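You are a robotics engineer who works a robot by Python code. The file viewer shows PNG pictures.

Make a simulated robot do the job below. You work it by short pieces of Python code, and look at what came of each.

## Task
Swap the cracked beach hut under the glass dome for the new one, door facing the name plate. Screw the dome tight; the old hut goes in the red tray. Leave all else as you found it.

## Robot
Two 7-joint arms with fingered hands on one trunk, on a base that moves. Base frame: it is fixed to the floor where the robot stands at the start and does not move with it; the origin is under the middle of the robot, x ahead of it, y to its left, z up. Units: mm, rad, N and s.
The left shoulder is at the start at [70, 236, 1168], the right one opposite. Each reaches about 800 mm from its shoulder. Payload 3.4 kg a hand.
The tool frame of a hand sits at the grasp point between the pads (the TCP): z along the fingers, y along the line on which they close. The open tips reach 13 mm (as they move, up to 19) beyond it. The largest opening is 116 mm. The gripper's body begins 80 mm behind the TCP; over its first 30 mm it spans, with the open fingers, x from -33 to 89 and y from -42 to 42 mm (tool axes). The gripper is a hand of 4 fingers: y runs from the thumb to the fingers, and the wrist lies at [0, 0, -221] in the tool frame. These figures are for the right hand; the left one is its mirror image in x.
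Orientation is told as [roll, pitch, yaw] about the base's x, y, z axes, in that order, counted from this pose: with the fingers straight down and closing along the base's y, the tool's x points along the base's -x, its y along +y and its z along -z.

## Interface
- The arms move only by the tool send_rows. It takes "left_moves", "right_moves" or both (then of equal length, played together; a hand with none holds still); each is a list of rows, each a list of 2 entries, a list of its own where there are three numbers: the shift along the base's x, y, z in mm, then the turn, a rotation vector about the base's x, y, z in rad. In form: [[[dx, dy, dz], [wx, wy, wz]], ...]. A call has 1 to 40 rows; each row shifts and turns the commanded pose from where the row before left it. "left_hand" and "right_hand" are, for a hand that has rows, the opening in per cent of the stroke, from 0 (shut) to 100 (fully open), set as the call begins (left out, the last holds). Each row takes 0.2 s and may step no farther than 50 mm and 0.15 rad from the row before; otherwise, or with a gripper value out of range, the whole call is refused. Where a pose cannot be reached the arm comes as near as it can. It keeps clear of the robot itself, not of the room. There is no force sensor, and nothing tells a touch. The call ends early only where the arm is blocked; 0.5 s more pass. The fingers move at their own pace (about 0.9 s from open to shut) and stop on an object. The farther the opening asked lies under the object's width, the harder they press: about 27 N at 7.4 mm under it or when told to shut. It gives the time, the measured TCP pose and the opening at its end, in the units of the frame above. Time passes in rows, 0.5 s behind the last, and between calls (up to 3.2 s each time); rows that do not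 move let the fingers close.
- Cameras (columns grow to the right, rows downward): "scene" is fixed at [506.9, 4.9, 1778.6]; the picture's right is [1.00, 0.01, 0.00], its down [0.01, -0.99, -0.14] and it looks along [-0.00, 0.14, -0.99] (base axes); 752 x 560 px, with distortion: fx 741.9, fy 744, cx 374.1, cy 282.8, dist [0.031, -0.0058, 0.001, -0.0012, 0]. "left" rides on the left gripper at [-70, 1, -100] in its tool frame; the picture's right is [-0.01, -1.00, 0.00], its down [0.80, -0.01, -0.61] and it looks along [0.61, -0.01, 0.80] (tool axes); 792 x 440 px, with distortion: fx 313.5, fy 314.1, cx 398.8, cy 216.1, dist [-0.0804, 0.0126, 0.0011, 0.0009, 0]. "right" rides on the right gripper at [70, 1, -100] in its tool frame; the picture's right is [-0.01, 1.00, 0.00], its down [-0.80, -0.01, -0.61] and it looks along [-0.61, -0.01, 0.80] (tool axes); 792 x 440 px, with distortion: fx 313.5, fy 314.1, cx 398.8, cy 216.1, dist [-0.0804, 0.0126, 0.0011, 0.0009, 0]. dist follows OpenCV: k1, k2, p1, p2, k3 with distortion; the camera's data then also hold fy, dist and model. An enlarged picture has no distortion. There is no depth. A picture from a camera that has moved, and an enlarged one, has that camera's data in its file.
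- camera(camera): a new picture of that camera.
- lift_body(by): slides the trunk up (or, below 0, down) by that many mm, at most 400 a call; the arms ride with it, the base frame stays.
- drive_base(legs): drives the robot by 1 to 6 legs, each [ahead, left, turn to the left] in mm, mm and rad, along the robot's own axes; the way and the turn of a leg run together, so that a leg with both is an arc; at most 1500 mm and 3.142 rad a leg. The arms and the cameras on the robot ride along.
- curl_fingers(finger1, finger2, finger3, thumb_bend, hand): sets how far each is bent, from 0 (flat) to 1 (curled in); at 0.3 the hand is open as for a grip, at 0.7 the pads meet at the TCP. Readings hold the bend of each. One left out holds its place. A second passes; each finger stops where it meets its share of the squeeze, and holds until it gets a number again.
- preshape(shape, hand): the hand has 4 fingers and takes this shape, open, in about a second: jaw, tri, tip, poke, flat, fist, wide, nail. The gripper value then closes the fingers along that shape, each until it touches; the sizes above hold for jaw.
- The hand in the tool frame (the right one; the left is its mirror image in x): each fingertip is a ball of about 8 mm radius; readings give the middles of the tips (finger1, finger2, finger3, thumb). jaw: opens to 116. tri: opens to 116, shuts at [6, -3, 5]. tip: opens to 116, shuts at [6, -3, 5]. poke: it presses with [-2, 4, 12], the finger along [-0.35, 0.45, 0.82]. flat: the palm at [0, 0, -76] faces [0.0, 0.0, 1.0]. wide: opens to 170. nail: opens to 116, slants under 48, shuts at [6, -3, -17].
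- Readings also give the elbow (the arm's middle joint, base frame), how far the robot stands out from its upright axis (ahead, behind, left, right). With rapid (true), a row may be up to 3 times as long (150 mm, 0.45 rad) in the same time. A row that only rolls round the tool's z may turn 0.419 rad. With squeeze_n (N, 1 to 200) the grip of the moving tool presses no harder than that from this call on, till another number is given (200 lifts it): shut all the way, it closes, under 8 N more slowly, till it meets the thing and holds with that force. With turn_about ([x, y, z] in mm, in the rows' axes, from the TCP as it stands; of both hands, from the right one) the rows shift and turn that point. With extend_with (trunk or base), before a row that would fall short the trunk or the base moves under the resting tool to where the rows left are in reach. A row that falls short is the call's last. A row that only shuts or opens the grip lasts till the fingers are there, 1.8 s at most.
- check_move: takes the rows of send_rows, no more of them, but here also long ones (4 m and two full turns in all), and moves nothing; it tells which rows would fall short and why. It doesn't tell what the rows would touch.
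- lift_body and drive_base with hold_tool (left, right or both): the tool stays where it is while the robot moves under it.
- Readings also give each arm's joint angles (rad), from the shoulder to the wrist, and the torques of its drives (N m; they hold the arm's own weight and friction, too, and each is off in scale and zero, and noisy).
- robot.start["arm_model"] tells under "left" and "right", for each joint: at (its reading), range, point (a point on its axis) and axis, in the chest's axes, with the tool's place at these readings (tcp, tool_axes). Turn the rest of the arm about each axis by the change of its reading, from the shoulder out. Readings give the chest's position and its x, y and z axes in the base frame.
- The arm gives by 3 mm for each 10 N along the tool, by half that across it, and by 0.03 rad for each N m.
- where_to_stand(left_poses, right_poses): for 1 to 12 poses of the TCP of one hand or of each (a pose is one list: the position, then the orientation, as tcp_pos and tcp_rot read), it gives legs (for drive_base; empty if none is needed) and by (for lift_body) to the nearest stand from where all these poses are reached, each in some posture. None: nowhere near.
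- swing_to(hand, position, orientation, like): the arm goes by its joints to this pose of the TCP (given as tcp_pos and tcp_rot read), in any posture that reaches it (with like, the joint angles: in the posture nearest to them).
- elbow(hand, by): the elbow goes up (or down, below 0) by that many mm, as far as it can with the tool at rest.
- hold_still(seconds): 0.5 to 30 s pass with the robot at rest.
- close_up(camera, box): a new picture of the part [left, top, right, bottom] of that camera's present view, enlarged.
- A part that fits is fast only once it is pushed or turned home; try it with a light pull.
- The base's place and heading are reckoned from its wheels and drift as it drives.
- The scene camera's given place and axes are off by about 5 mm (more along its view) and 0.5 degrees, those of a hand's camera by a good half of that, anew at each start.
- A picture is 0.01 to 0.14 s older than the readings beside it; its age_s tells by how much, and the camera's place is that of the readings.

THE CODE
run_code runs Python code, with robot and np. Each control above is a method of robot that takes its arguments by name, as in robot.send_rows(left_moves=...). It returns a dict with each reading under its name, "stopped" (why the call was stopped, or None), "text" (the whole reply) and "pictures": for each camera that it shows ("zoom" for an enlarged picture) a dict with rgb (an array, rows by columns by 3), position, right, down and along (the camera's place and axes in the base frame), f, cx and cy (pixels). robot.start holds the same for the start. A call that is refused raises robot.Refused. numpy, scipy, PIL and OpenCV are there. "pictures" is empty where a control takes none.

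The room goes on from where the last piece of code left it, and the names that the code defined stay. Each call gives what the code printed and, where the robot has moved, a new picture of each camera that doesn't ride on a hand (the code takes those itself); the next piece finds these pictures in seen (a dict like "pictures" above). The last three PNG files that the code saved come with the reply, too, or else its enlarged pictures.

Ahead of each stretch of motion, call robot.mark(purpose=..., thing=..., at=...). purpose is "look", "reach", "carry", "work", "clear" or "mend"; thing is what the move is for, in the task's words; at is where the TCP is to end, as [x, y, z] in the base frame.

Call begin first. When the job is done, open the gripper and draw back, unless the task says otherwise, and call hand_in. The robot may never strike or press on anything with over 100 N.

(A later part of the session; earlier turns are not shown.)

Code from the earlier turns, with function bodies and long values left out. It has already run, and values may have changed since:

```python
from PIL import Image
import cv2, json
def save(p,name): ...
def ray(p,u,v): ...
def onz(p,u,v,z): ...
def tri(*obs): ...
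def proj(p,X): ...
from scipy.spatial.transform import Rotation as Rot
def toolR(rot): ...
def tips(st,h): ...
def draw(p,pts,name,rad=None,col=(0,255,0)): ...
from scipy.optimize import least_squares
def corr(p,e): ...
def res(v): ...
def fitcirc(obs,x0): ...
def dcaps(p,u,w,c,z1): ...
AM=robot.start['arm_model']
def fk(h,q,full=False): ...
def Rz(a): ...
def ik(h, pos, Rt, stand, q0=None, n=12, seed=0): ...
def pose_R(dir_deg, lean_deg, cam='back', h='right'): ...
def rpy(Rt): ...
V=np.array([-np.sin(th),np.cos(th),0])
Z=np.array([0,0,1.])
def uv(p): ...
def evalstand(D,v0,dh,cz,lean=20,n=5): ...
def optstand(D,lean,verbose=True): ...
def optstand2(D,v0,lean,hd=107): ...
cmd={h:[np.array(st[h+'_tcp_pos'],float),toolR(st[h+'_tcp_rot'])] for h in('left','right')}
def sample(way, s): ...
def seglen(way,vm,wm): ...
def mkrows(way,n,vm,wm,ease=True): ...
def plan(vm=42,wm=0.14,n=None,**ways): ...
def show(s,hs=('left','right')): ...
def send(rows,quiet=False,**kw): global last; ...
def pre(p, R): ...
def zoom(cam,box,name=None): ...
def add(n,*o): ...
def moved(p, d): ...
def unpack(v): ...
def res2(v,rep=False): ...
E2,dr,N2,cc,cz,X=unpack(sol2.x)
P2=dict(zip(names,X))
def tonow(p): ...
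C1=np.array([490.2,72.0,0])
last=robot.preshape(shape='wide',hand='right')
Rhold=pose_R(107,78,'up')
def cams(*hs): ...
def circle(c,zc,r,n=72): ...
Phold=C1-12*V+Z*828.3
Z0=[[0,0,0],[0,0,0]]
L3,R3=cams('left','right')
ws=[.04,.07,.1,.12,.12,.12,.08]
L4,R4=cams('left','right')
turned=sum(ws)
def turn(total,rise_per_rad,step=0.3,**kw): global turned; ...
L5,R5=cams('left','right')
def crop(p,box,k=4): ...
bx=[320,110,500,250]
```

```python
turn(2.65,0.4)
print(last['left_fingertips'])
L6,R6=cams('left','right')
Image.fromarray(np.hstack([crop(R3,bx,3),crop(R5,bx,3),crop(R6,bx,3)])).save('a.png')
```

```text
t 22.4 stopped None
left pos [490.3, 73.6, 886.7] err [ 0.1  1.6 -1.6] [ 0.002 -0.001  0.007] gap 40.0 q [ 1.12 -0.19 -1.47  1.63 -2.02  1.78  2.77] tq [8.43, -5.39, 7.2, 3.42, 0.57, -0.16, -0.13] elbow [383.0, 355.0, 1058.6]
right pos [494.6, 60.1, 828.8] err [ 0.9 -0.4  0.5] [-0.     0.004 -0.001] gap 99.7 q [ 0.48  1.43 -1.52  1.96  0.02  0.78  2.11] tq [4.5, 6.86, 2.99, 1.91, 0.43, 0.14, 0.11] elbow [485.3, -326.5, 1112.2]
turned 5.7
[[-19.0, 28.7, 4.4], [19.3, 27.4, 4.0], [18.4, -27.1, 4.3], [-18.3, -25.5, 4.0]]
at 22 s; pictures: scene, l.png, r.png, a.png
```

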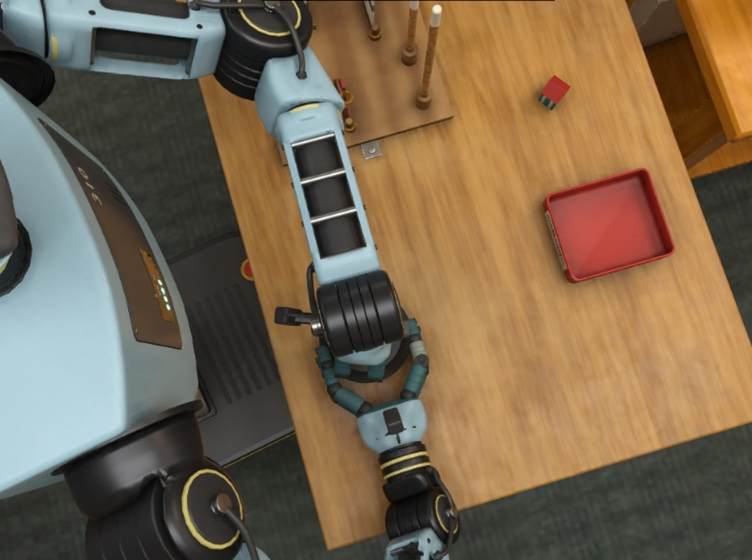

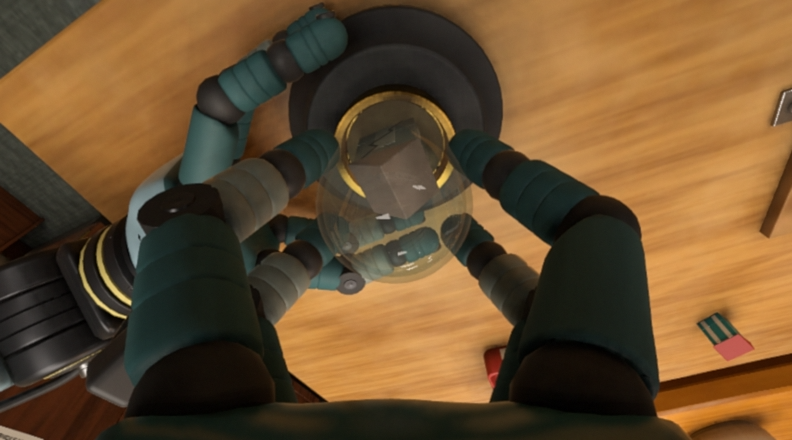

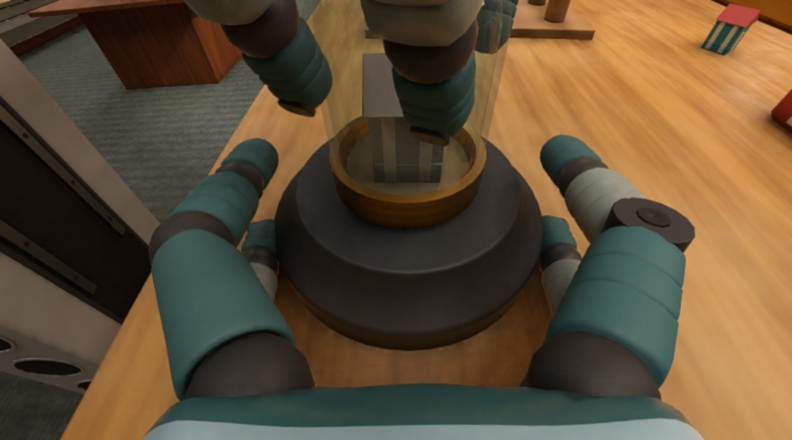

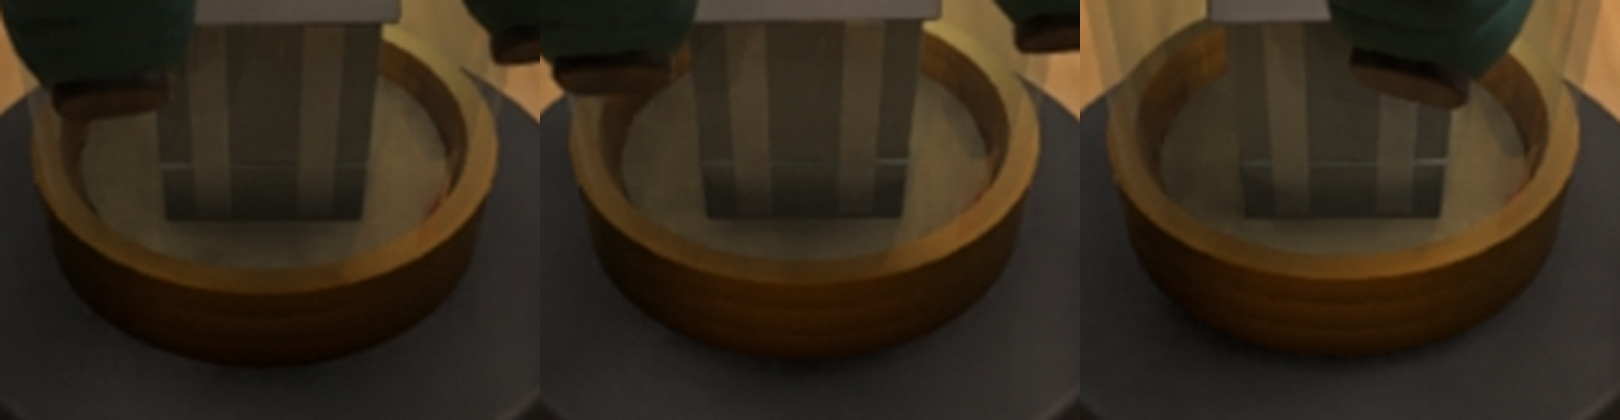

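```python
send({'left_moves':[[[0,0,1.5],[0,0,0]]]*2})
L7,R7=cams('left','right')
bx=[320,100,500,290]
Image.fromarray(np.hstack([crop(R3,bx,3),crop(R6,bx,3),crop(R7,bx,3)])).save('a.png')
```

```text
t 23.5 stopped None
left pos [490.4, 73.4, 887.1] err [ 0.2  1.4 -4.2] [ 0.002 -0.001 -0.001] gap 40.0 q [ 1.12 -0.2  -1.46  1.63 -2.01  1.78  2.76] tq [10.55, -6.3, 9.13, 4.14, 0.32, -0.19, -0.19] elbow [382.4, 355.1, 1059.6]
right pos [494.7, 60.1, 828.9] err [ 1.  -0.4  0.6] [-0.     0.004 -0.001] gap 99.7 q [ 0.48  1.43 -1.52  1.96  0.02  0.77  2.11] tq [4.25, 6.81, 2.72, 2.47, 0.49, 0.15, 0.11] elbow [485.3, -326.5, 1112.2]
at 23 s; pictures: scene, l.png, r.png, a.png
```

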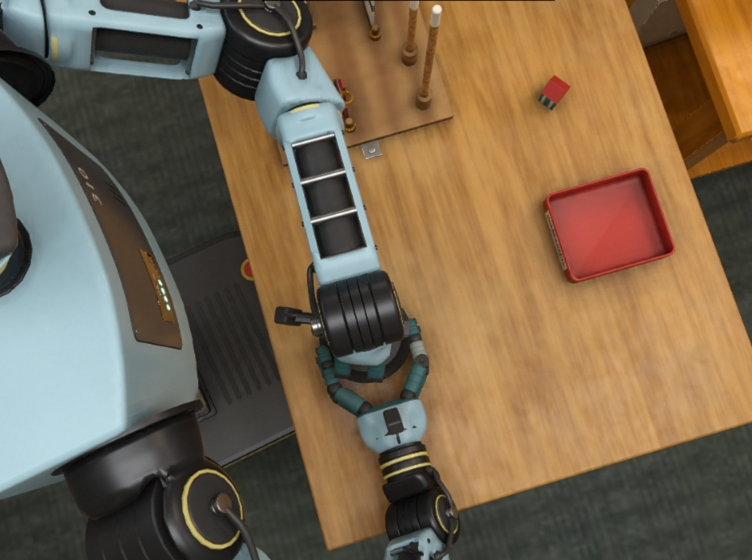

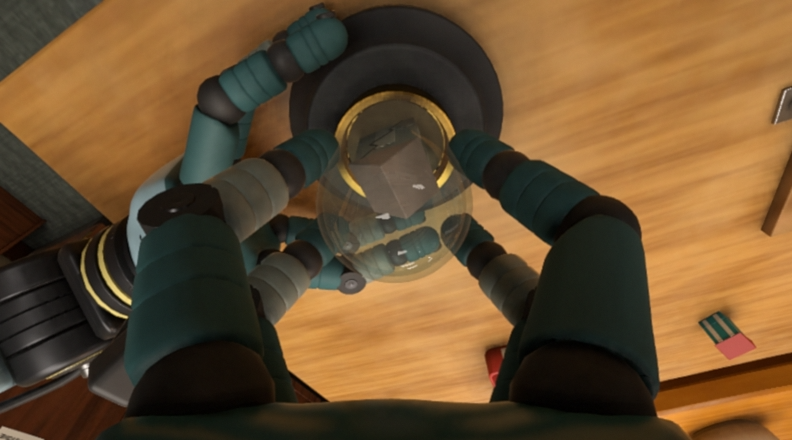

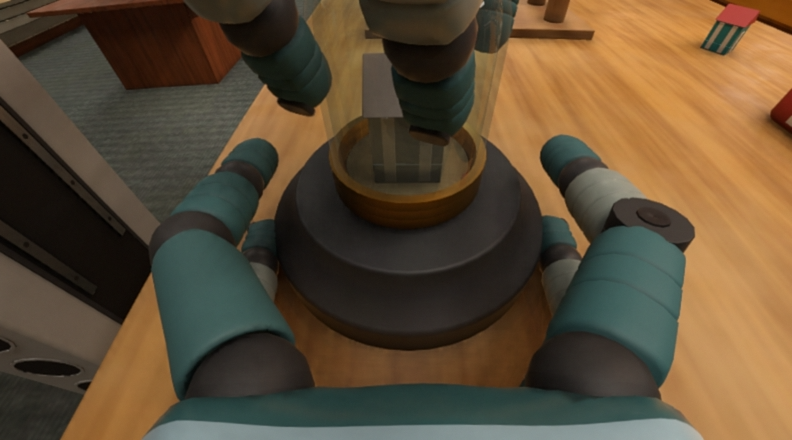

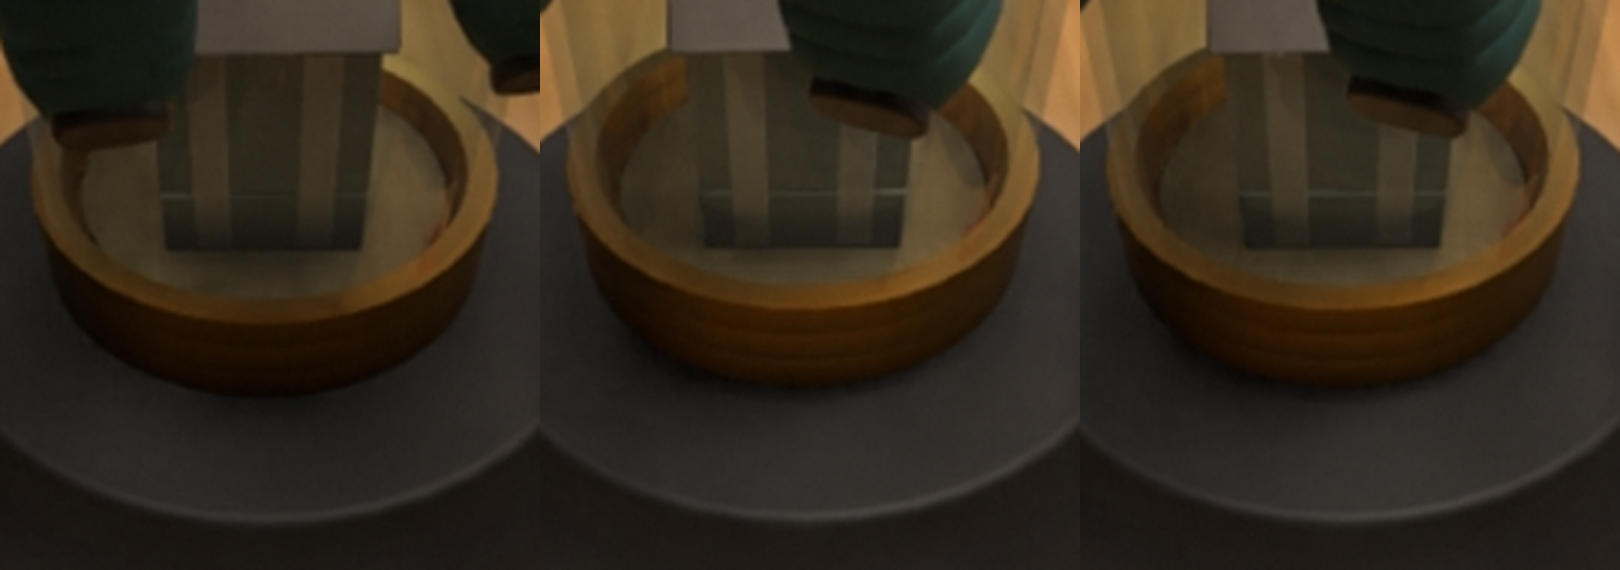

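```python
def rollrows(total,step=0.4):
    n=int(np.ceil(abs(total)/step));w=np.ones(n+1);w[0]=.5;w[-1]=.5;w=w/w.sum()*total
    return [[[0,0,0],(cmd['left'][1][:,2]*-x).tolist()] for x in w]
send({'left_moves':[[[0,0,-4.8],[0,0,0]],Z0]+rollrows(-5.6)},left_hand=53)
send({'left_moves':[Z0]},left_hand=0)
print(last['left_fingertips'])
L8,R8=cams('left','right')
```

```text
t 27.5 stopped None
left pos [489.1, 71.9, 885.9] err [-1.1 -0.1 -0.6] [-0.001 -0.003 -0.004] gap 61.3 q [ 1.48 -0.2  -1.71  1.63 -1.67  1.46 -2.75] tq [9.65, -1.15, 6.92, -0.12, 0.0, 0.09, -0.21] elbow [403.9, 365.4, 1148.0]
right pos [494.6, 60.1, 828.8] err [ 0.9 -0.4  0.5] [-0.     0.003 -0.   ] gap 99.7 q [ 0.48  1.42 -1.52  1.96  0.02  0.78  2.11] tq [4.26, 6.05, 2.43, 2.68, 0.3, 0.42, 0.14] elbow [484.9, -326.2, 1111.9]
t 28.9 stopped None
left pos [490.3, 70.8, 886.0] err [ 0.1 -1.2 -0.5] [-0.001 -0.003 -0.002] gap 40.3 q [ 1.48 -0.2  -1.71  1.63 -1.67  1.46 -2.75] tq [9.65, -0.71, 7.74, 0.37, -0.12, -0.36, -0.13] elbow [403.9, 365.4, 1148.0]
right pos [494.6, 60.2, 828.8] err [ 0.9 -0.3  0.5] [-0.     0.003 -0.   ] gap 99.7 q [ 0.48  1.42 -1.52  1.96  0.02  0.78  2.11] tq [4.17, 6.67, 2.04, 2.77, 0.32, 0.44, 0.12] elbow [484.9, -326.2, 1111.9]
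[[-18.7, 26.7, 3.4], [18.9, 27.9, 3.7], [19.6, -27.0, 3.7], [-20.5, -26.1, 3.6]]
at 29 s; pictures: scene, l.png, r.png
```

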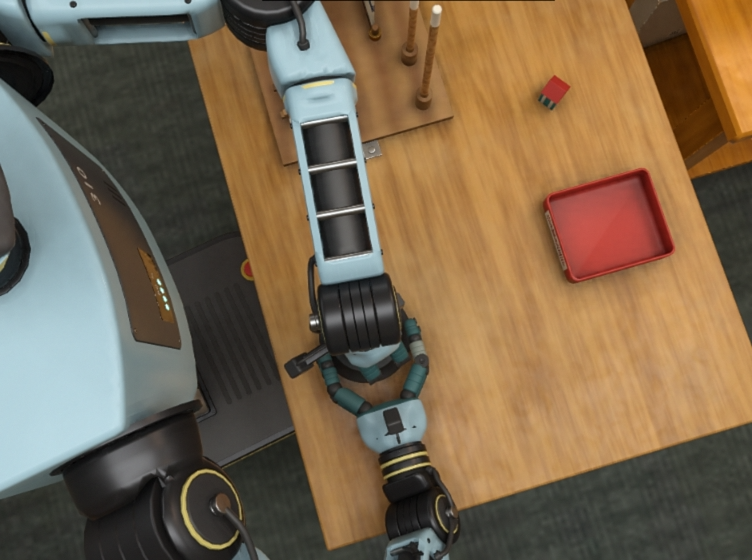

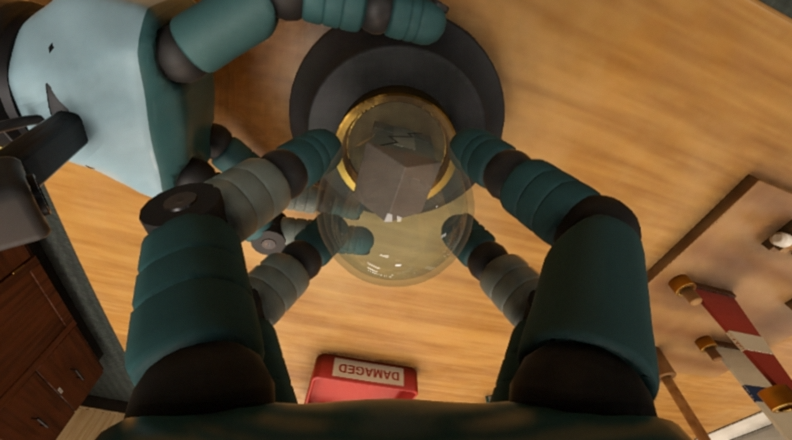

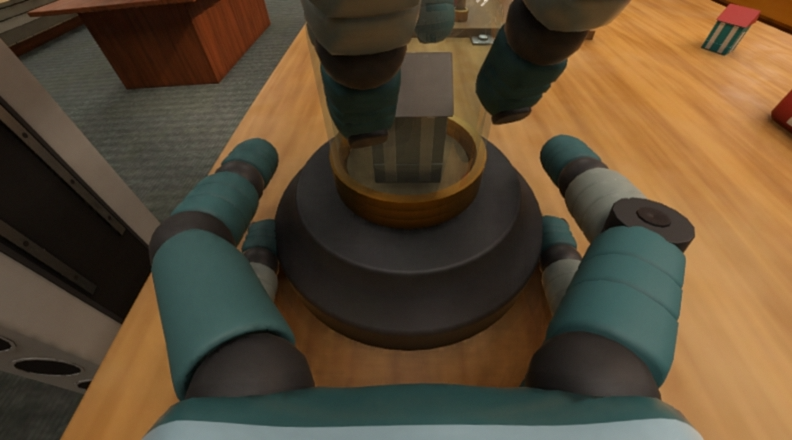

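```python
def turn2(total,rise,step=0.3,**kw):
    return turn(total,rise/total,step,**kw)
turn2(2.0,2.8)
R9=cams('right')
Image.fromarray(np.hstack([crop(R3,bx,3),crop(R8,bx,3),crop(R9,bx,3)])).save('a.png')
```

```text
t 31.1 stopped None
left pos [489.6, 72.6, 888.1] err [-0.6  0.6 -1.2] [0.004 0.    0.005] gap 40.3 q [ 1.41 -0.2  -1.66  1.63 -1.74  1.53 -0.75] tq [10.53, -3.06, 9.22, 1.62, 0.68, -0.12, -0.13] elbow [400.3, 365.3, 1126.9]
right pos [494.7, 60.3, 828.8] err [ 1.  -0.2  0.5] [-0.     0.004  0.003] gap 99.7 q [ 0.48  1.42 -1.52  1.96  0.02  0.78  2.11] tq [4.91, 7.2, 2.57, 2.33, 0.45, 0.29, 0.16] elbow [484.9, -326.2, 1111.9]
turned 7.7
at 31 s; pictures: scene, r.png, a.png
```

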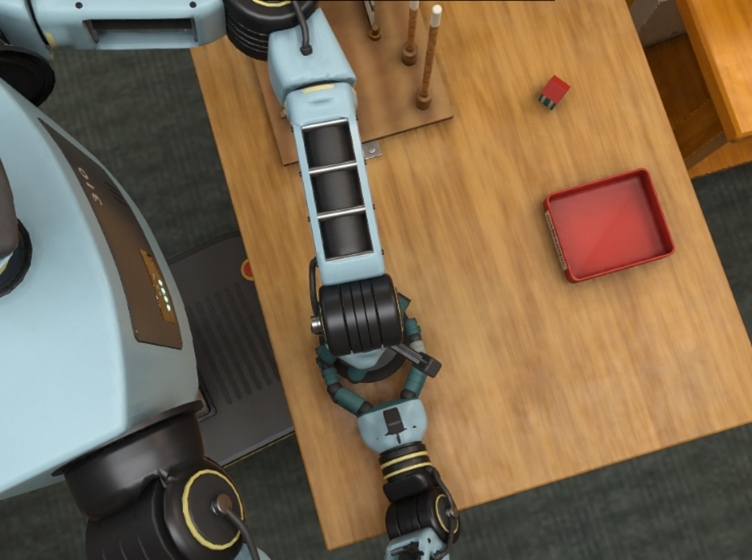

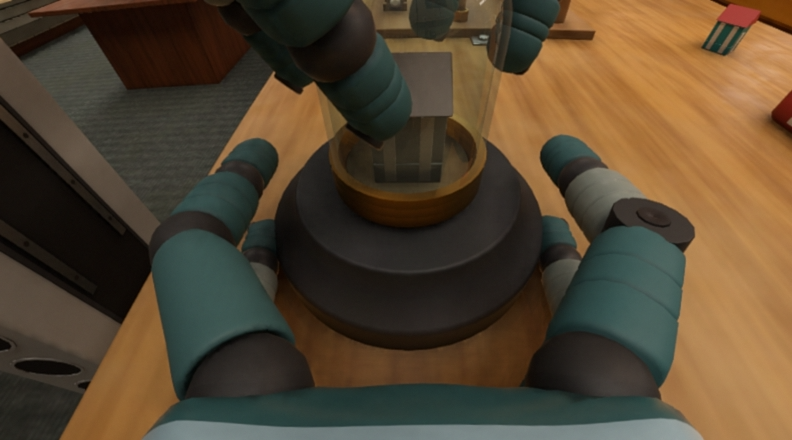

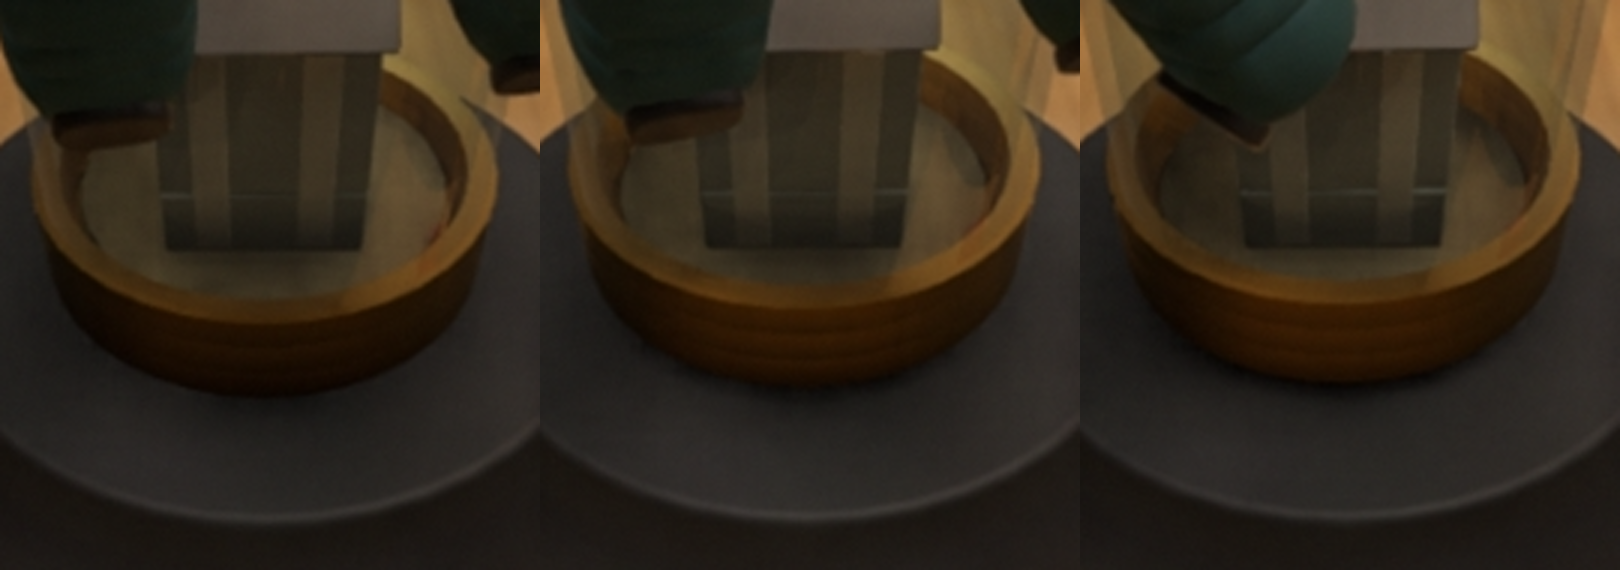

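```python
turn2(2.0,1.6)
R10=cams('right')
Image.fromarray(np.hstack([crop(R3,bx,3),crop(R9,bx,3),crop(R10,bx,3)])).save('a.png')
```

```text
t 33.3 stopped None
left pos [490.4, 73.3, 887.5] err [ 0.2  1.3 -3.4] [-0.001  0.005  0.002] gap 40.3 q [ 1.29 -0.19 -1.57  1.63 -1.84  1.64  1.22] tq [10.67, -4.8, 10.01, 2.75, 0.37, -0.2, -0.21] elbow [394.3, 365.4, 1099.0]
right pos [494.6, 60.3, 829.0] err [ 0.9 -0.2  0.7] [-0.     0.003  0.006] gap 99.7 q [ 0.49  1.43 -1.52  1.97  0.02  0.78  2.11] tq [4.42, 6.28, 2.49, 2.08, 0.47, 0.12, 0.14] elbow [485.6, -325.9, 1112.0]
turned 9.7
at 33 s; pictures: scene, r.png, a.png
```

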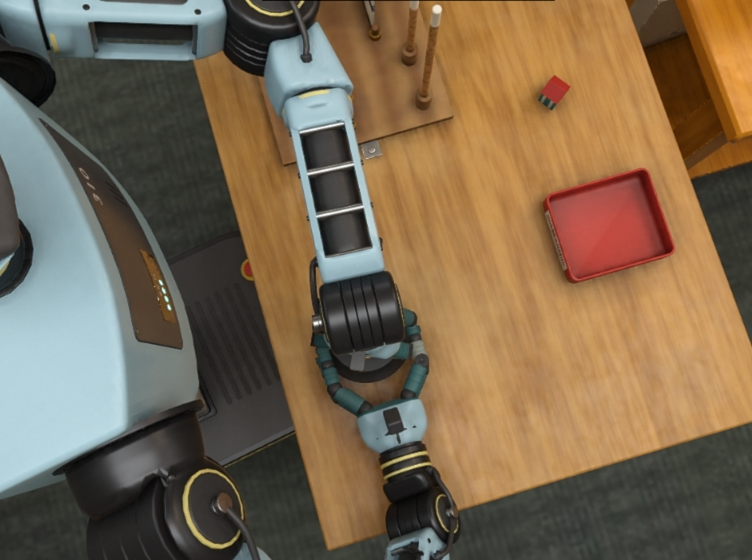

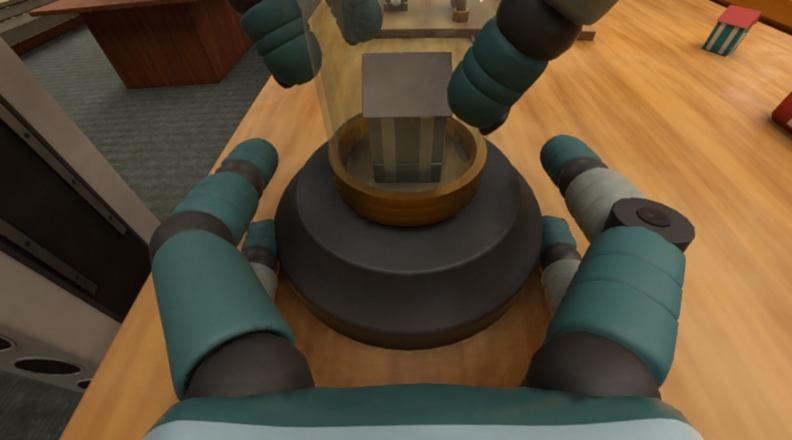

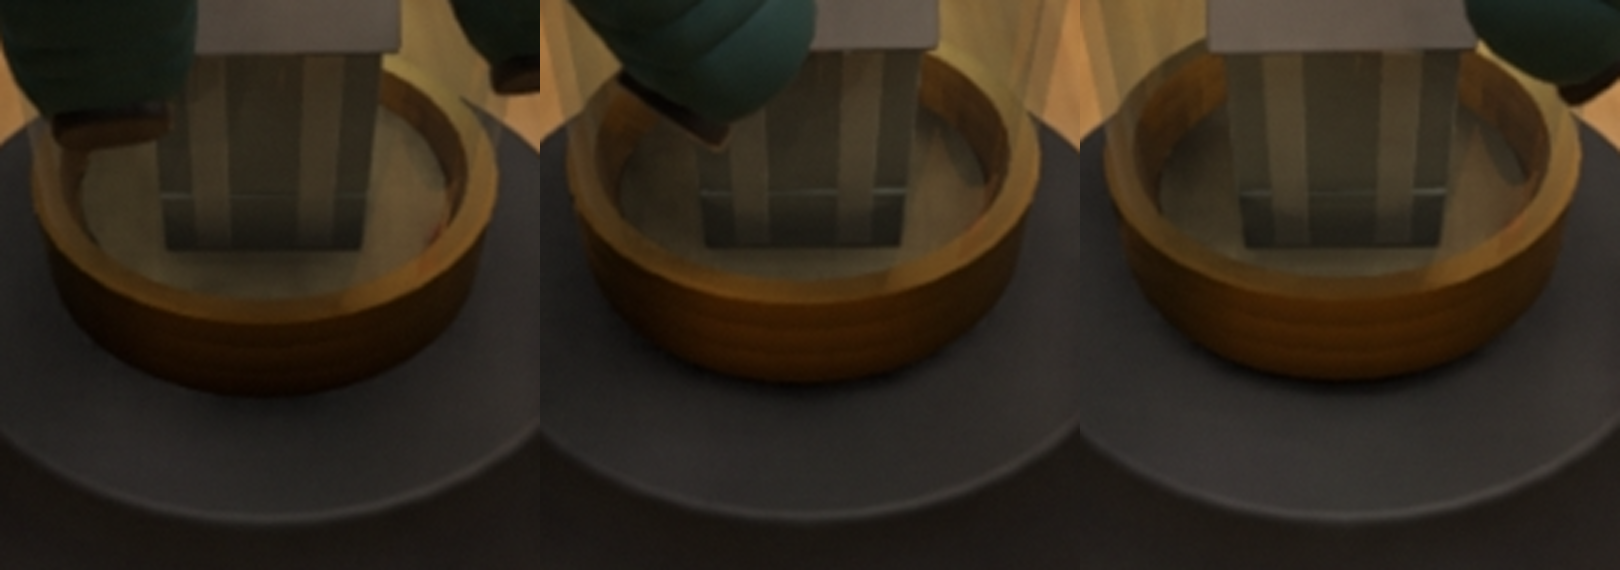

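```python
turn2(1.65,0.3)
R11=cams('right')
Image.fromarray(np.hstack([crop(R3,bx,3),crop(R10,bx,3),crop(R11,bx,3)])).save('a.png')
```

```text
t 35.4 stopped None
left pos [490.2, 73.2, 887.9] err [ 0.   1.2 -3.3] [-0.002  0.001 -0.002] gap 40.3 q [ 1.14 -0.19 -1.47  1.63 -1.99  1.76  2.82] tq [10.26, -5.11, 9.19, 3.14, -0.02, -0.56, -0.14] elbow [386.2, 357.7, 1060.1]
right pos [494.7, 60.3, 828.9] err [ 1.  -0.2  0.6] [-0.002  0.003  0.001] gap 99.7 q [ 0.49  1.43 -1.52  1.97  0.02  0.78  2.11] tq [3.5, 6.65, 2.19, 2.13, 0.27, 0.25, 0.14] elbow [485.6, -325.9, 1112.0]
turned 11.35
at 35 s; pictures: scene, r.png, a.png
```

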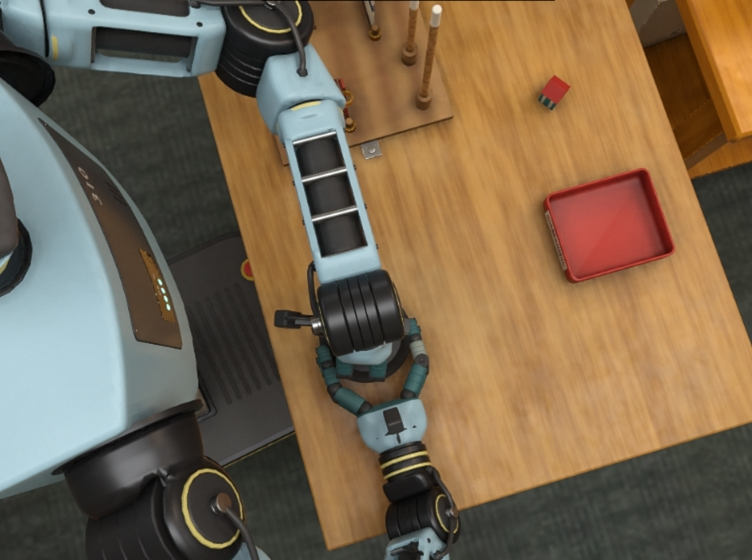

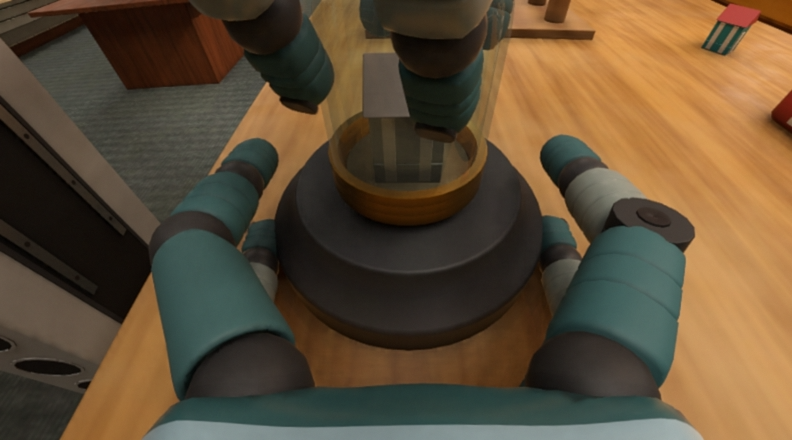

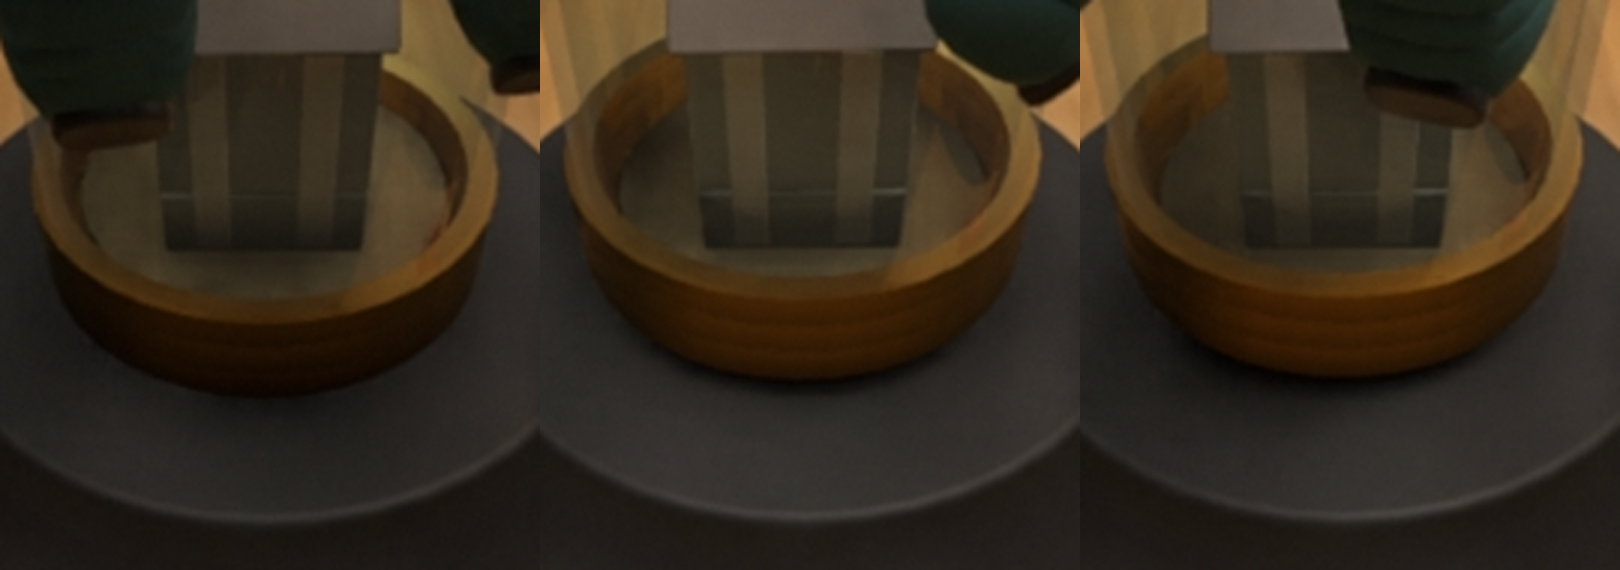

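```python
send({'left_moves':[[[0,0,-3.0],[0,0,0]],Z0]+rollrows(-5.6)},left_hand=53,quiet=True)
send({'left_moves':[Z0]},left_hand=0)
st_g=last; L12,R12=cams('left','right')
turn2(2.0,3.2)
R13=cams('right')
Image.fromarray(np.hstack([crop(R3,bx,3),crop(R12,bx,3),crop(R13,bx,3)])).save('a.png')
```

```text
t 40.7 stopped None
left pos [489.0, 70.7, 886.6] err [-1.2 -1.3 -1.6] [-0.001 -0.002  0.002] gap 41.5 q [ 1.48 -0.2  -1.7   1.63 -1.67  1.46 -2.7 ] tq [9.67, -0.43, 7.3, 0.13, -0.25, -0.08, -0.13] elbow [404.0, 366.3, 1146.1]
right pos [494.7, 60.3, 828.8] err [ 1.  -0.2  0.5] [-0.002  0.002  0.001] gap 99.7 q [ 0.48  1.42 -1.52  1.96  0.02  0.78  2.11] tq [4.32, 6.82, 2.28, 2.66, 0.29, 0.47, 0.09] elbow [484.2, -327.3, 1111.3]
t 42.8 stopped None
left pos [490.3, 72.2, 890.3] err [ 0.1  0.2 -1.1] [ 0.004 -0.001 -0.001] gap 41.0 q [ 1.42 -0.2  -1.65  1.63 -1.73  1.53 -0.7 ] tq [9.4, -0.94, 7.16, 0.68, 0.32, 0.01, -0.22] elbow [402.9, 361.3, 1131.0]
right pos [494.7, 60.4, 828.8] err [ 1.  -0.1  0.5] [-0.002  0.002  0.001] gap 99.7 q [ 0.48  1.42 -1.52  1.96  0.02  0.78  2.11] tq [4.39, 6.59, 2.4, 2.16, 0.25, 0.4, 0.1] elbow [484.2, -327.3, 1111.3]
turned 13.35
at 43 s; pictures: scene, l.png, r.png, a.png
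```

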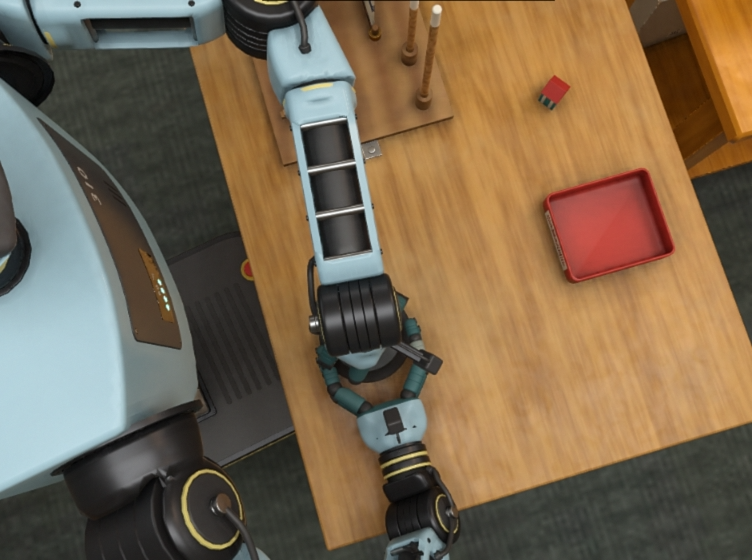

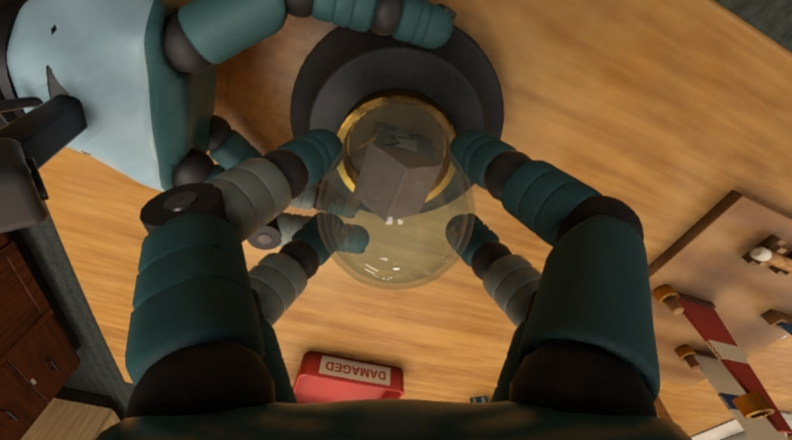

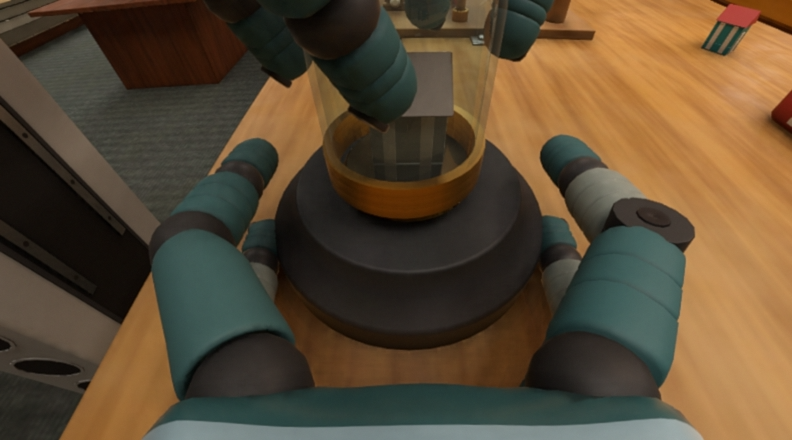

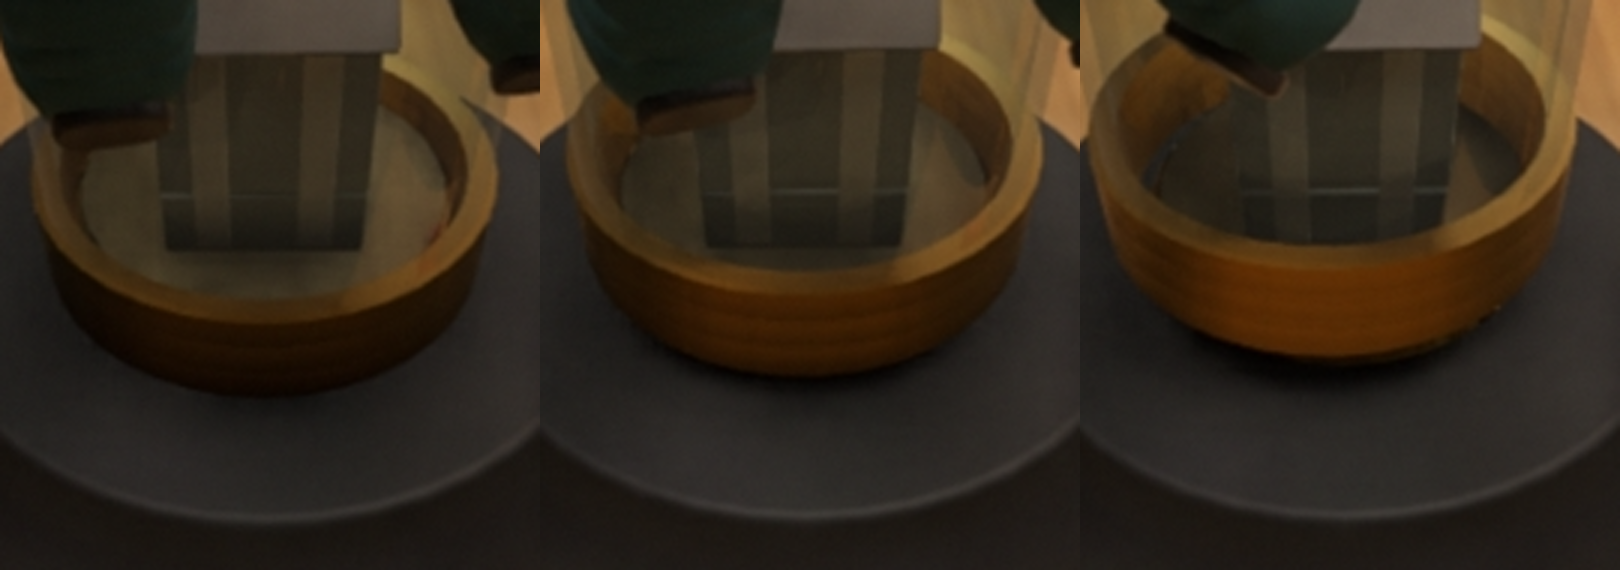

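```python
dome_free=dict(cmd=[cmd['left'][0].copy(),cmd['left'][1].copy()],st=last)
L13=cams('left')
PARK=np.array([350,360,1005.])
robot.mark(purpose='carry',thing='glass dome, off the base and aside',at=PARK.tolist())
send({'left_moves':[[[0.9,0.3,3],[0,0,0]],[[0,0,6],[0,0,0]],[[0,0,10],[0,0,0]],[[0,0,15],[0,0,0]],[[0,0,20],[0,0,0]],[[0,0,20],[0,0,0]]]})
L14,R14=cams('left','right')
a14=zoom('right',[290,30,530,260],'a.png')
```

```text
t 44.5 stopped None
left pos [490.6, 71.7, 965.9] err [-0.5 -0.6  0.5] [ 0.004  0.    -0.003] gap 41.0 q [ 1.53 -0.2  -1.5   1.65 -1.61  1.65 -0.7 ] tq [10.16, -0.67, 7.43, -0.21, 0.01, 0.08, -0.23] elbow [406.8, 364.7, 1164.2]
right pos [494.7, 60.4, 828.8] err [ 1.  -0.1  0.5] [-0.002  0.002  0.001] gap 99.7 q [ 0.48  1.42 -1.52  1.96  0.02  0.78  2.11] tq [4.25, 7.08, 2.11, 2.97, 0.24, 0.39, 0.18] elbow [484.2, -327.3, 1111.3]
at 45 s; pictures: scene, l.png, r.png, a.png
```

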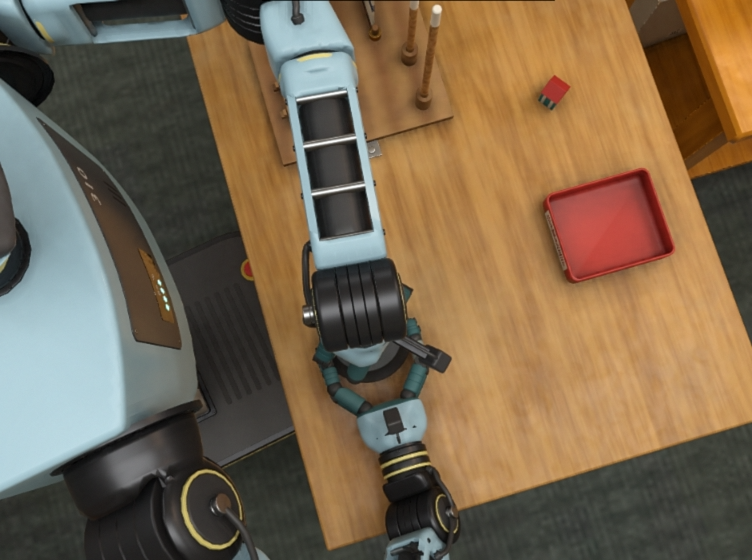

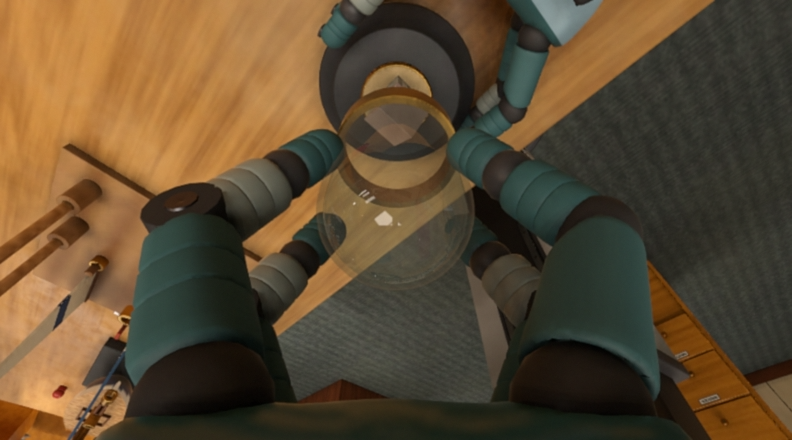

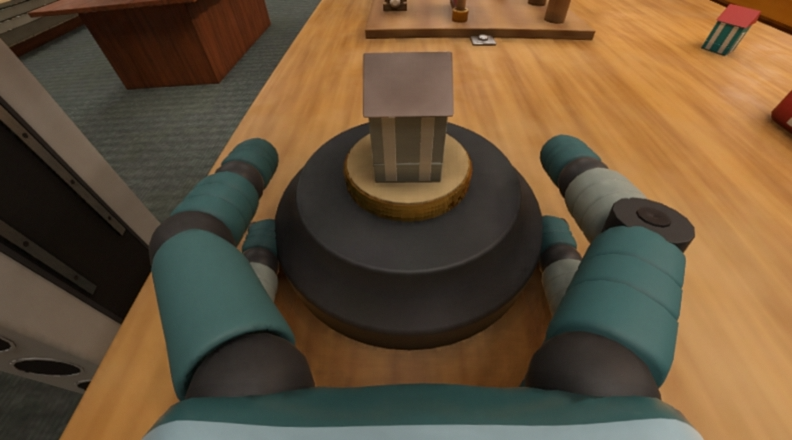

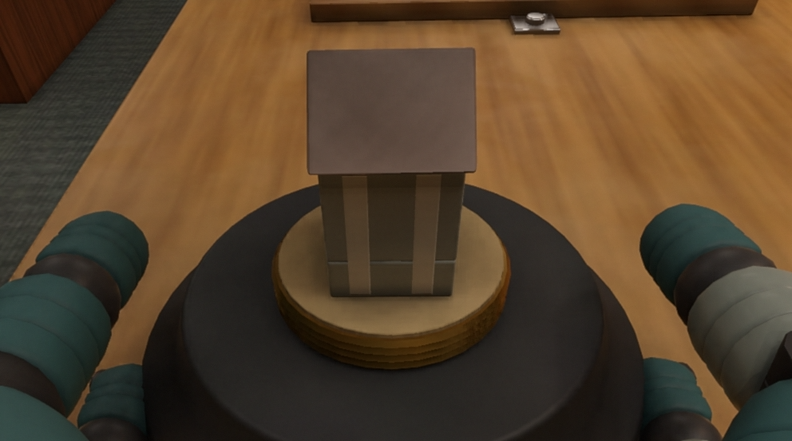

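```python
a14C=corr(a14,E2['R'])
def fitc(obs,x0,fixr=None):
    f=lambda v:[np.linalg.norm(onz(p,u,w,v[2])[:2]-v[:2])-(v[3] if fixr is None else fixr) for p,u,w in obs]
    s=least_squares(f,x0);return s.x.round(1),np.round(s.fun,1)
for zz in (838,839,840): print(zz,'disc',[uv(onz(a14C,u,v,zz)) for u,v in [(276,262),(507,262),(391,335)]],'foot',[uv(onz(a14C,u,v,zz)) for u,v in [(331,296),(452,295)]])
print('eaves',[uv(onz(a14C,u,v,867.7)) for u,v in [(307,174),(477,172)]],'ridge',[uv(onz(a14C,u,v,880)) for u,v in [(307,50),(475,48)]],'C1',uv(C1))
def chest(s): return np.array(s['chest position']),np.array(s['chest axes']).T
def ik2(h,pos,Rt,q0,s=None):
    pc,Rc=chest(s or last);p=Rc.T@(np.array(pos)-pc);Rr=Rc.T@Rt;rg=np.array(AM[h]['range'])
    def f(q):
        a,B=fk(h,q); mg=np.minimum(q-rg[:,0],rg[:,1]-q)
        return np.r_[(a-p),200*Rot.from_matrix(B@Rr.T).as_rotvec(),0.6*np.maximum(0,0.7-mg)**2,0.02*(q-q0)]
    r=least_squares(f,np.clip(q0,rg[:,0]+.01,rg[:,1]-.01),bounds=(rg[:,0],rg[:,1]))
    return r.x,round(float(np.linalg.norm(r.fun[:6])),1),(Rc@fk(h,r.x,True)[2][3]+pc).round()
def fkw(h,q,s=None):
    pc,Rc=chest(s or last);a,B=fk(h,q);return Rc@a+pc,Rc@B
NH1=(tonow(P2['n3'])+tonow(P2['n4']))/2;NH1[2]=0
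dv=tonow(P2['n4'])-tonow(P2['n3'])+tonow(P2['n2'])-tonow(P2['n1']);print(NH1,np.degrees(np.arctan2(dv[1],dv[0])))
for lean in (10,15,20,25):
    print(lean,'new',*ik2('right',NH1+Z*822,pose_R(52.3,lean,'up'),np.array([1.3,-0.05,-1.57,0.6,-1.9,0.95,-1.1])))
    print('   place',*ik2('right',C1+Z*862,pose_R(-73.1,lean,'up'),np.array([1.7,0.35,-2.0,2.2,-1.5,1.5,2.0])))
print('park',*ik2('left',PARK,pose_R(80,0,'up','left'),np.array(last['left_joint angles'])+[0,0.8,0,0.5,0,0,1]))
```

```text
838 disc [array([-24.1,  -0.1]), array([26.1, -1. ]), array([  0.7, -22.2])] foot [array([-11.5, -11.1]), array([ 13.4, -11.2])]
839 disc [array([-23.8,  -1.3]), array([25.7, -2.2]), array([  0.7, -23.2])] foot [array([-11.4, -12.2]), array([ 13.2, -12.3])]
840 disc [array([-23.5,  -2.5]), array([25.4, -3.4]), array([  0.7, -24.1])] foot [array([-11.2, -13.2]), array([ 13. , -13.3])]
eaves [array([-13.1, -13.7]), array([ 14.8, -13.8])] ridge [array([-13.2,   4.3]), array([15. ,  3.9])] C1 [ 1.1 -2.2]
[742.5002 400.4368   0.    ] -37.847135981445064
10 new [ 1.2945 -0.3283 -1.3885  0.1987 -1.9162  1.0936 -1.4876] 29.6 [ 507.  105. 1109.]
   place [ 1.6415  0.7119 -1.9964  2.3736 -1.7641  1.4418  1.833 ] 0.0 [ 610. -149. 1176.]
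15 new [ 1.2764 -0.3287 -1.3078  0.1987 -2.0059  1.0486 -1.4896] 17.6 [ 506.  104. 1107.]
   place [ 1.6797  0.6071 -2.0309  2.3217 -1.7004  1.4728  1.8694] 0.0 [ 613. -121. 1185.]
20 new [ 1.2738 -0.3252 -1.3784  0.1988 -1.9431  0.9866 -1.4847] 5.8 [ 506.  104. 1104.]
   place [ 1.7107  0.5047 -2.0636  2.2653 -1.634   1.4995  1.8953] 0.0 [ 613.  -94. 1193.]
25 new [ 1.2784 -0.1499 -1.5704  0.5236 -1.8811  0.9242 -1.284 ] 0.0 [ 538.   70. 1095.]
   place [ 1.7348  0.4053 -2.0954  2.205  -1.5666  1.5243  1.9114] 0.0 [ 610.  -67. 1200.]
park [ 1.4938  1.0915 -1.2575  2.5133 -1.3724  1.7481  0.8092] 5.3 [ 168.  594. 1171.]
at 45 s; pictures: none, as the robot has not moved
```

```python
PARK=np.array([390,380,1010.]);Rpark=pose_R(75,0,'up','left')
LEAN=26
Rpl=pose_R(-73.1,LEAN,'up')
Ppre=C1+Z*862-Rpl[:,2]*85
qa=np.array(last['right_joint angles'])
Pup=Phold-25*V+Z*95
qa2,e,_=ik2('right',Pup,pose_R(107,70,'up'),qa)
qb,e,_=ik2('right',Ppre,Rpl,np.array([1.73,0.4,-2.05,2.2,-1.55,1.52,1.9]))
print(qa2.round(2),qb.round(2),Ppre)
way=[(Phold-12*V+Z*20,Rhold),(Pup,pose_R(107,70,'up'))]
for f in np.linspace(0,1,7)[1:]:
    p,R_=fkw('right',qa2*(1-f)+qb*f);print(round(f,2),uv(p),round(p[2]),R_[:,2].round(2),R_[:,0].round(2))
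    pp=Pup*(1-f)+Ppre*f+Z*35*np.sin(np.pi*f)
    way.append((pp,R_ if f<1 else Rpl))
rowsR=plan(right=way);n=len(rowsR['right_moves']);print(n)
rowsL=plan(vm=32,left=[(PARK,Rpark)]);print(len(rowsL['left_moves']))
rows={'right_moves':[Z0]*2+rowsR['right_moves'],'left_moves':rowsL['left_moves']+[Z0]*(n+2-len(rowsL['left_moves']))}
print(robot.check_move(**rows)['text'])
```

```text
[ 0.34  1.82 -1.17  2.31 -0.05  0.7   2.38] [ 2.04  0.24 -2.05  2.15 -1.2   1.48  1.84] [479.368  107.6524 938.3975]
0.17 [-21.1  26.8] 961 [-0.51  0.85 -0.15] [-0.34 -0.04  0.94]
0.33 [-60.1  73.8] 986 [-0.76  0.64 -0.12] [-0.47 -0.42  0.77]
0.5 [-99.3  93.8] 986 [-0.9   0.32 -0.29] [-0.43 -0.74  0.52]
0.67 [-112.3   87.3] 962 [-0.81 -0.01 -0.59] [-0.21 -0.93  0.31]
0.83 [-78.5  63. ] 935 [-0.44 -0.28 -0.86] [ 0.08 -0.96  0.27]
1.0 [ 1.1 35.1] 938 [ 0.13 -0.42 -0.9 ] [ 0.26 -0.86  0.44]
29
16
every row is in reach
left fingertips at the last pose, as now bent (base frame): [[370.0, 404.0, 1006.0], [357.0, 369.0, 1006.0], [413.0, 353.0, 1006.0], [420.0, 392.0, 1007.0]]
right fingertips at the last pose, as now bent (base frame): [[431.0, 73.0, 943.0], [416.0, 104.0, 927.0], [536.0, 140.0, 927.0], [540.0, 105.0, 942.0]]
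at 45 s; pictures: scene
```

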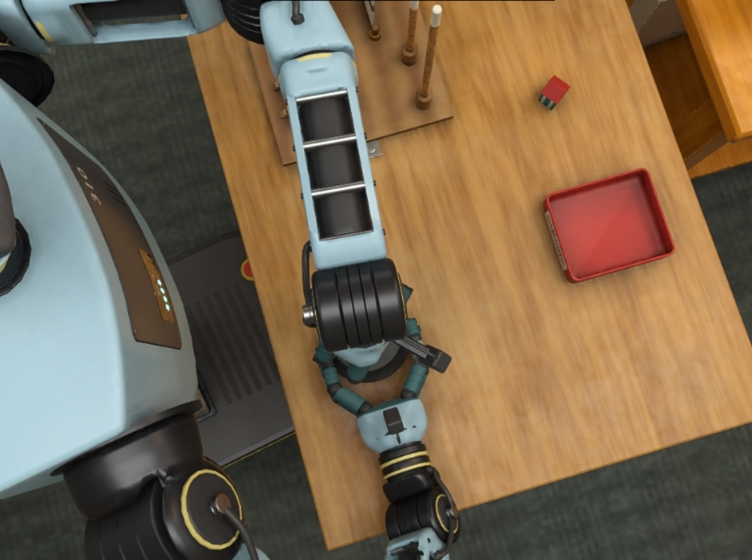

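```python
Rup=pose_R(107,70,'up')
rowsL=plan(vm=36,wm=0.145,left=[(PARK,Rpark)]);nl=len(rowsL['left_moves'])
rowsR=plan(n=nl-4,right=[(Phold-12*V+Z*20,Rhold),(Pup+Z*10,Rup)])
send({'right_moves':[Z0]*4+rowsR['right_moves'],'left_moves':rowsL['left_moves']},right_hand=82)
robot.mark(purpose='reach',thing='old cracked beach hut',at=(C1+Z*862).tolist())
last=robot.preshape(shape='tip',hand='right');print(last['right_fingertips'],last['right_finger_gap'],last['right_bend'])
L15,R15=cams('left','right')
s15=zoom('scene',[305,280,425,395],'a.png')
```

```text
t 48.1 stopped None
left pos [388.7, 379.9, 1008.7] err [-1.3 -0.1 -1.3] [-0.003  0.001  0.001] gap 40.5 q [ 1.49  1.05 -1.26  2.4  -1.42  1.76  0.64] tq [8.62, 0.04, 5.56, -0.98, -0.1, 0.12, -0.16] elbow [178.2, 598.0, 1168.7]
right pos [501.5, 36.2, 933.3] err [ 0.5 -0.4  0. ] [-0.     0.002 -0.005] gap 139.8 q [ 0.63  1.84 -1.42  2.33 -0.15  0.73  2.48] tq [3.32, 6.27, 2.95, 2.09, 0.49, 0.41, 0.15] elbow [436.8, -354.9, 1213.5]
[[19.4, 66.9, 3.8], [-18.8, 67.3, 3.6], [-18.7, -66.7, 3.5], [19.0, -65.6, 4.5]] 114.9 [0.29, 0.29, 0.29, 0.31]
at 49 s; pictures: scene, l.png, r.png, a.png
```

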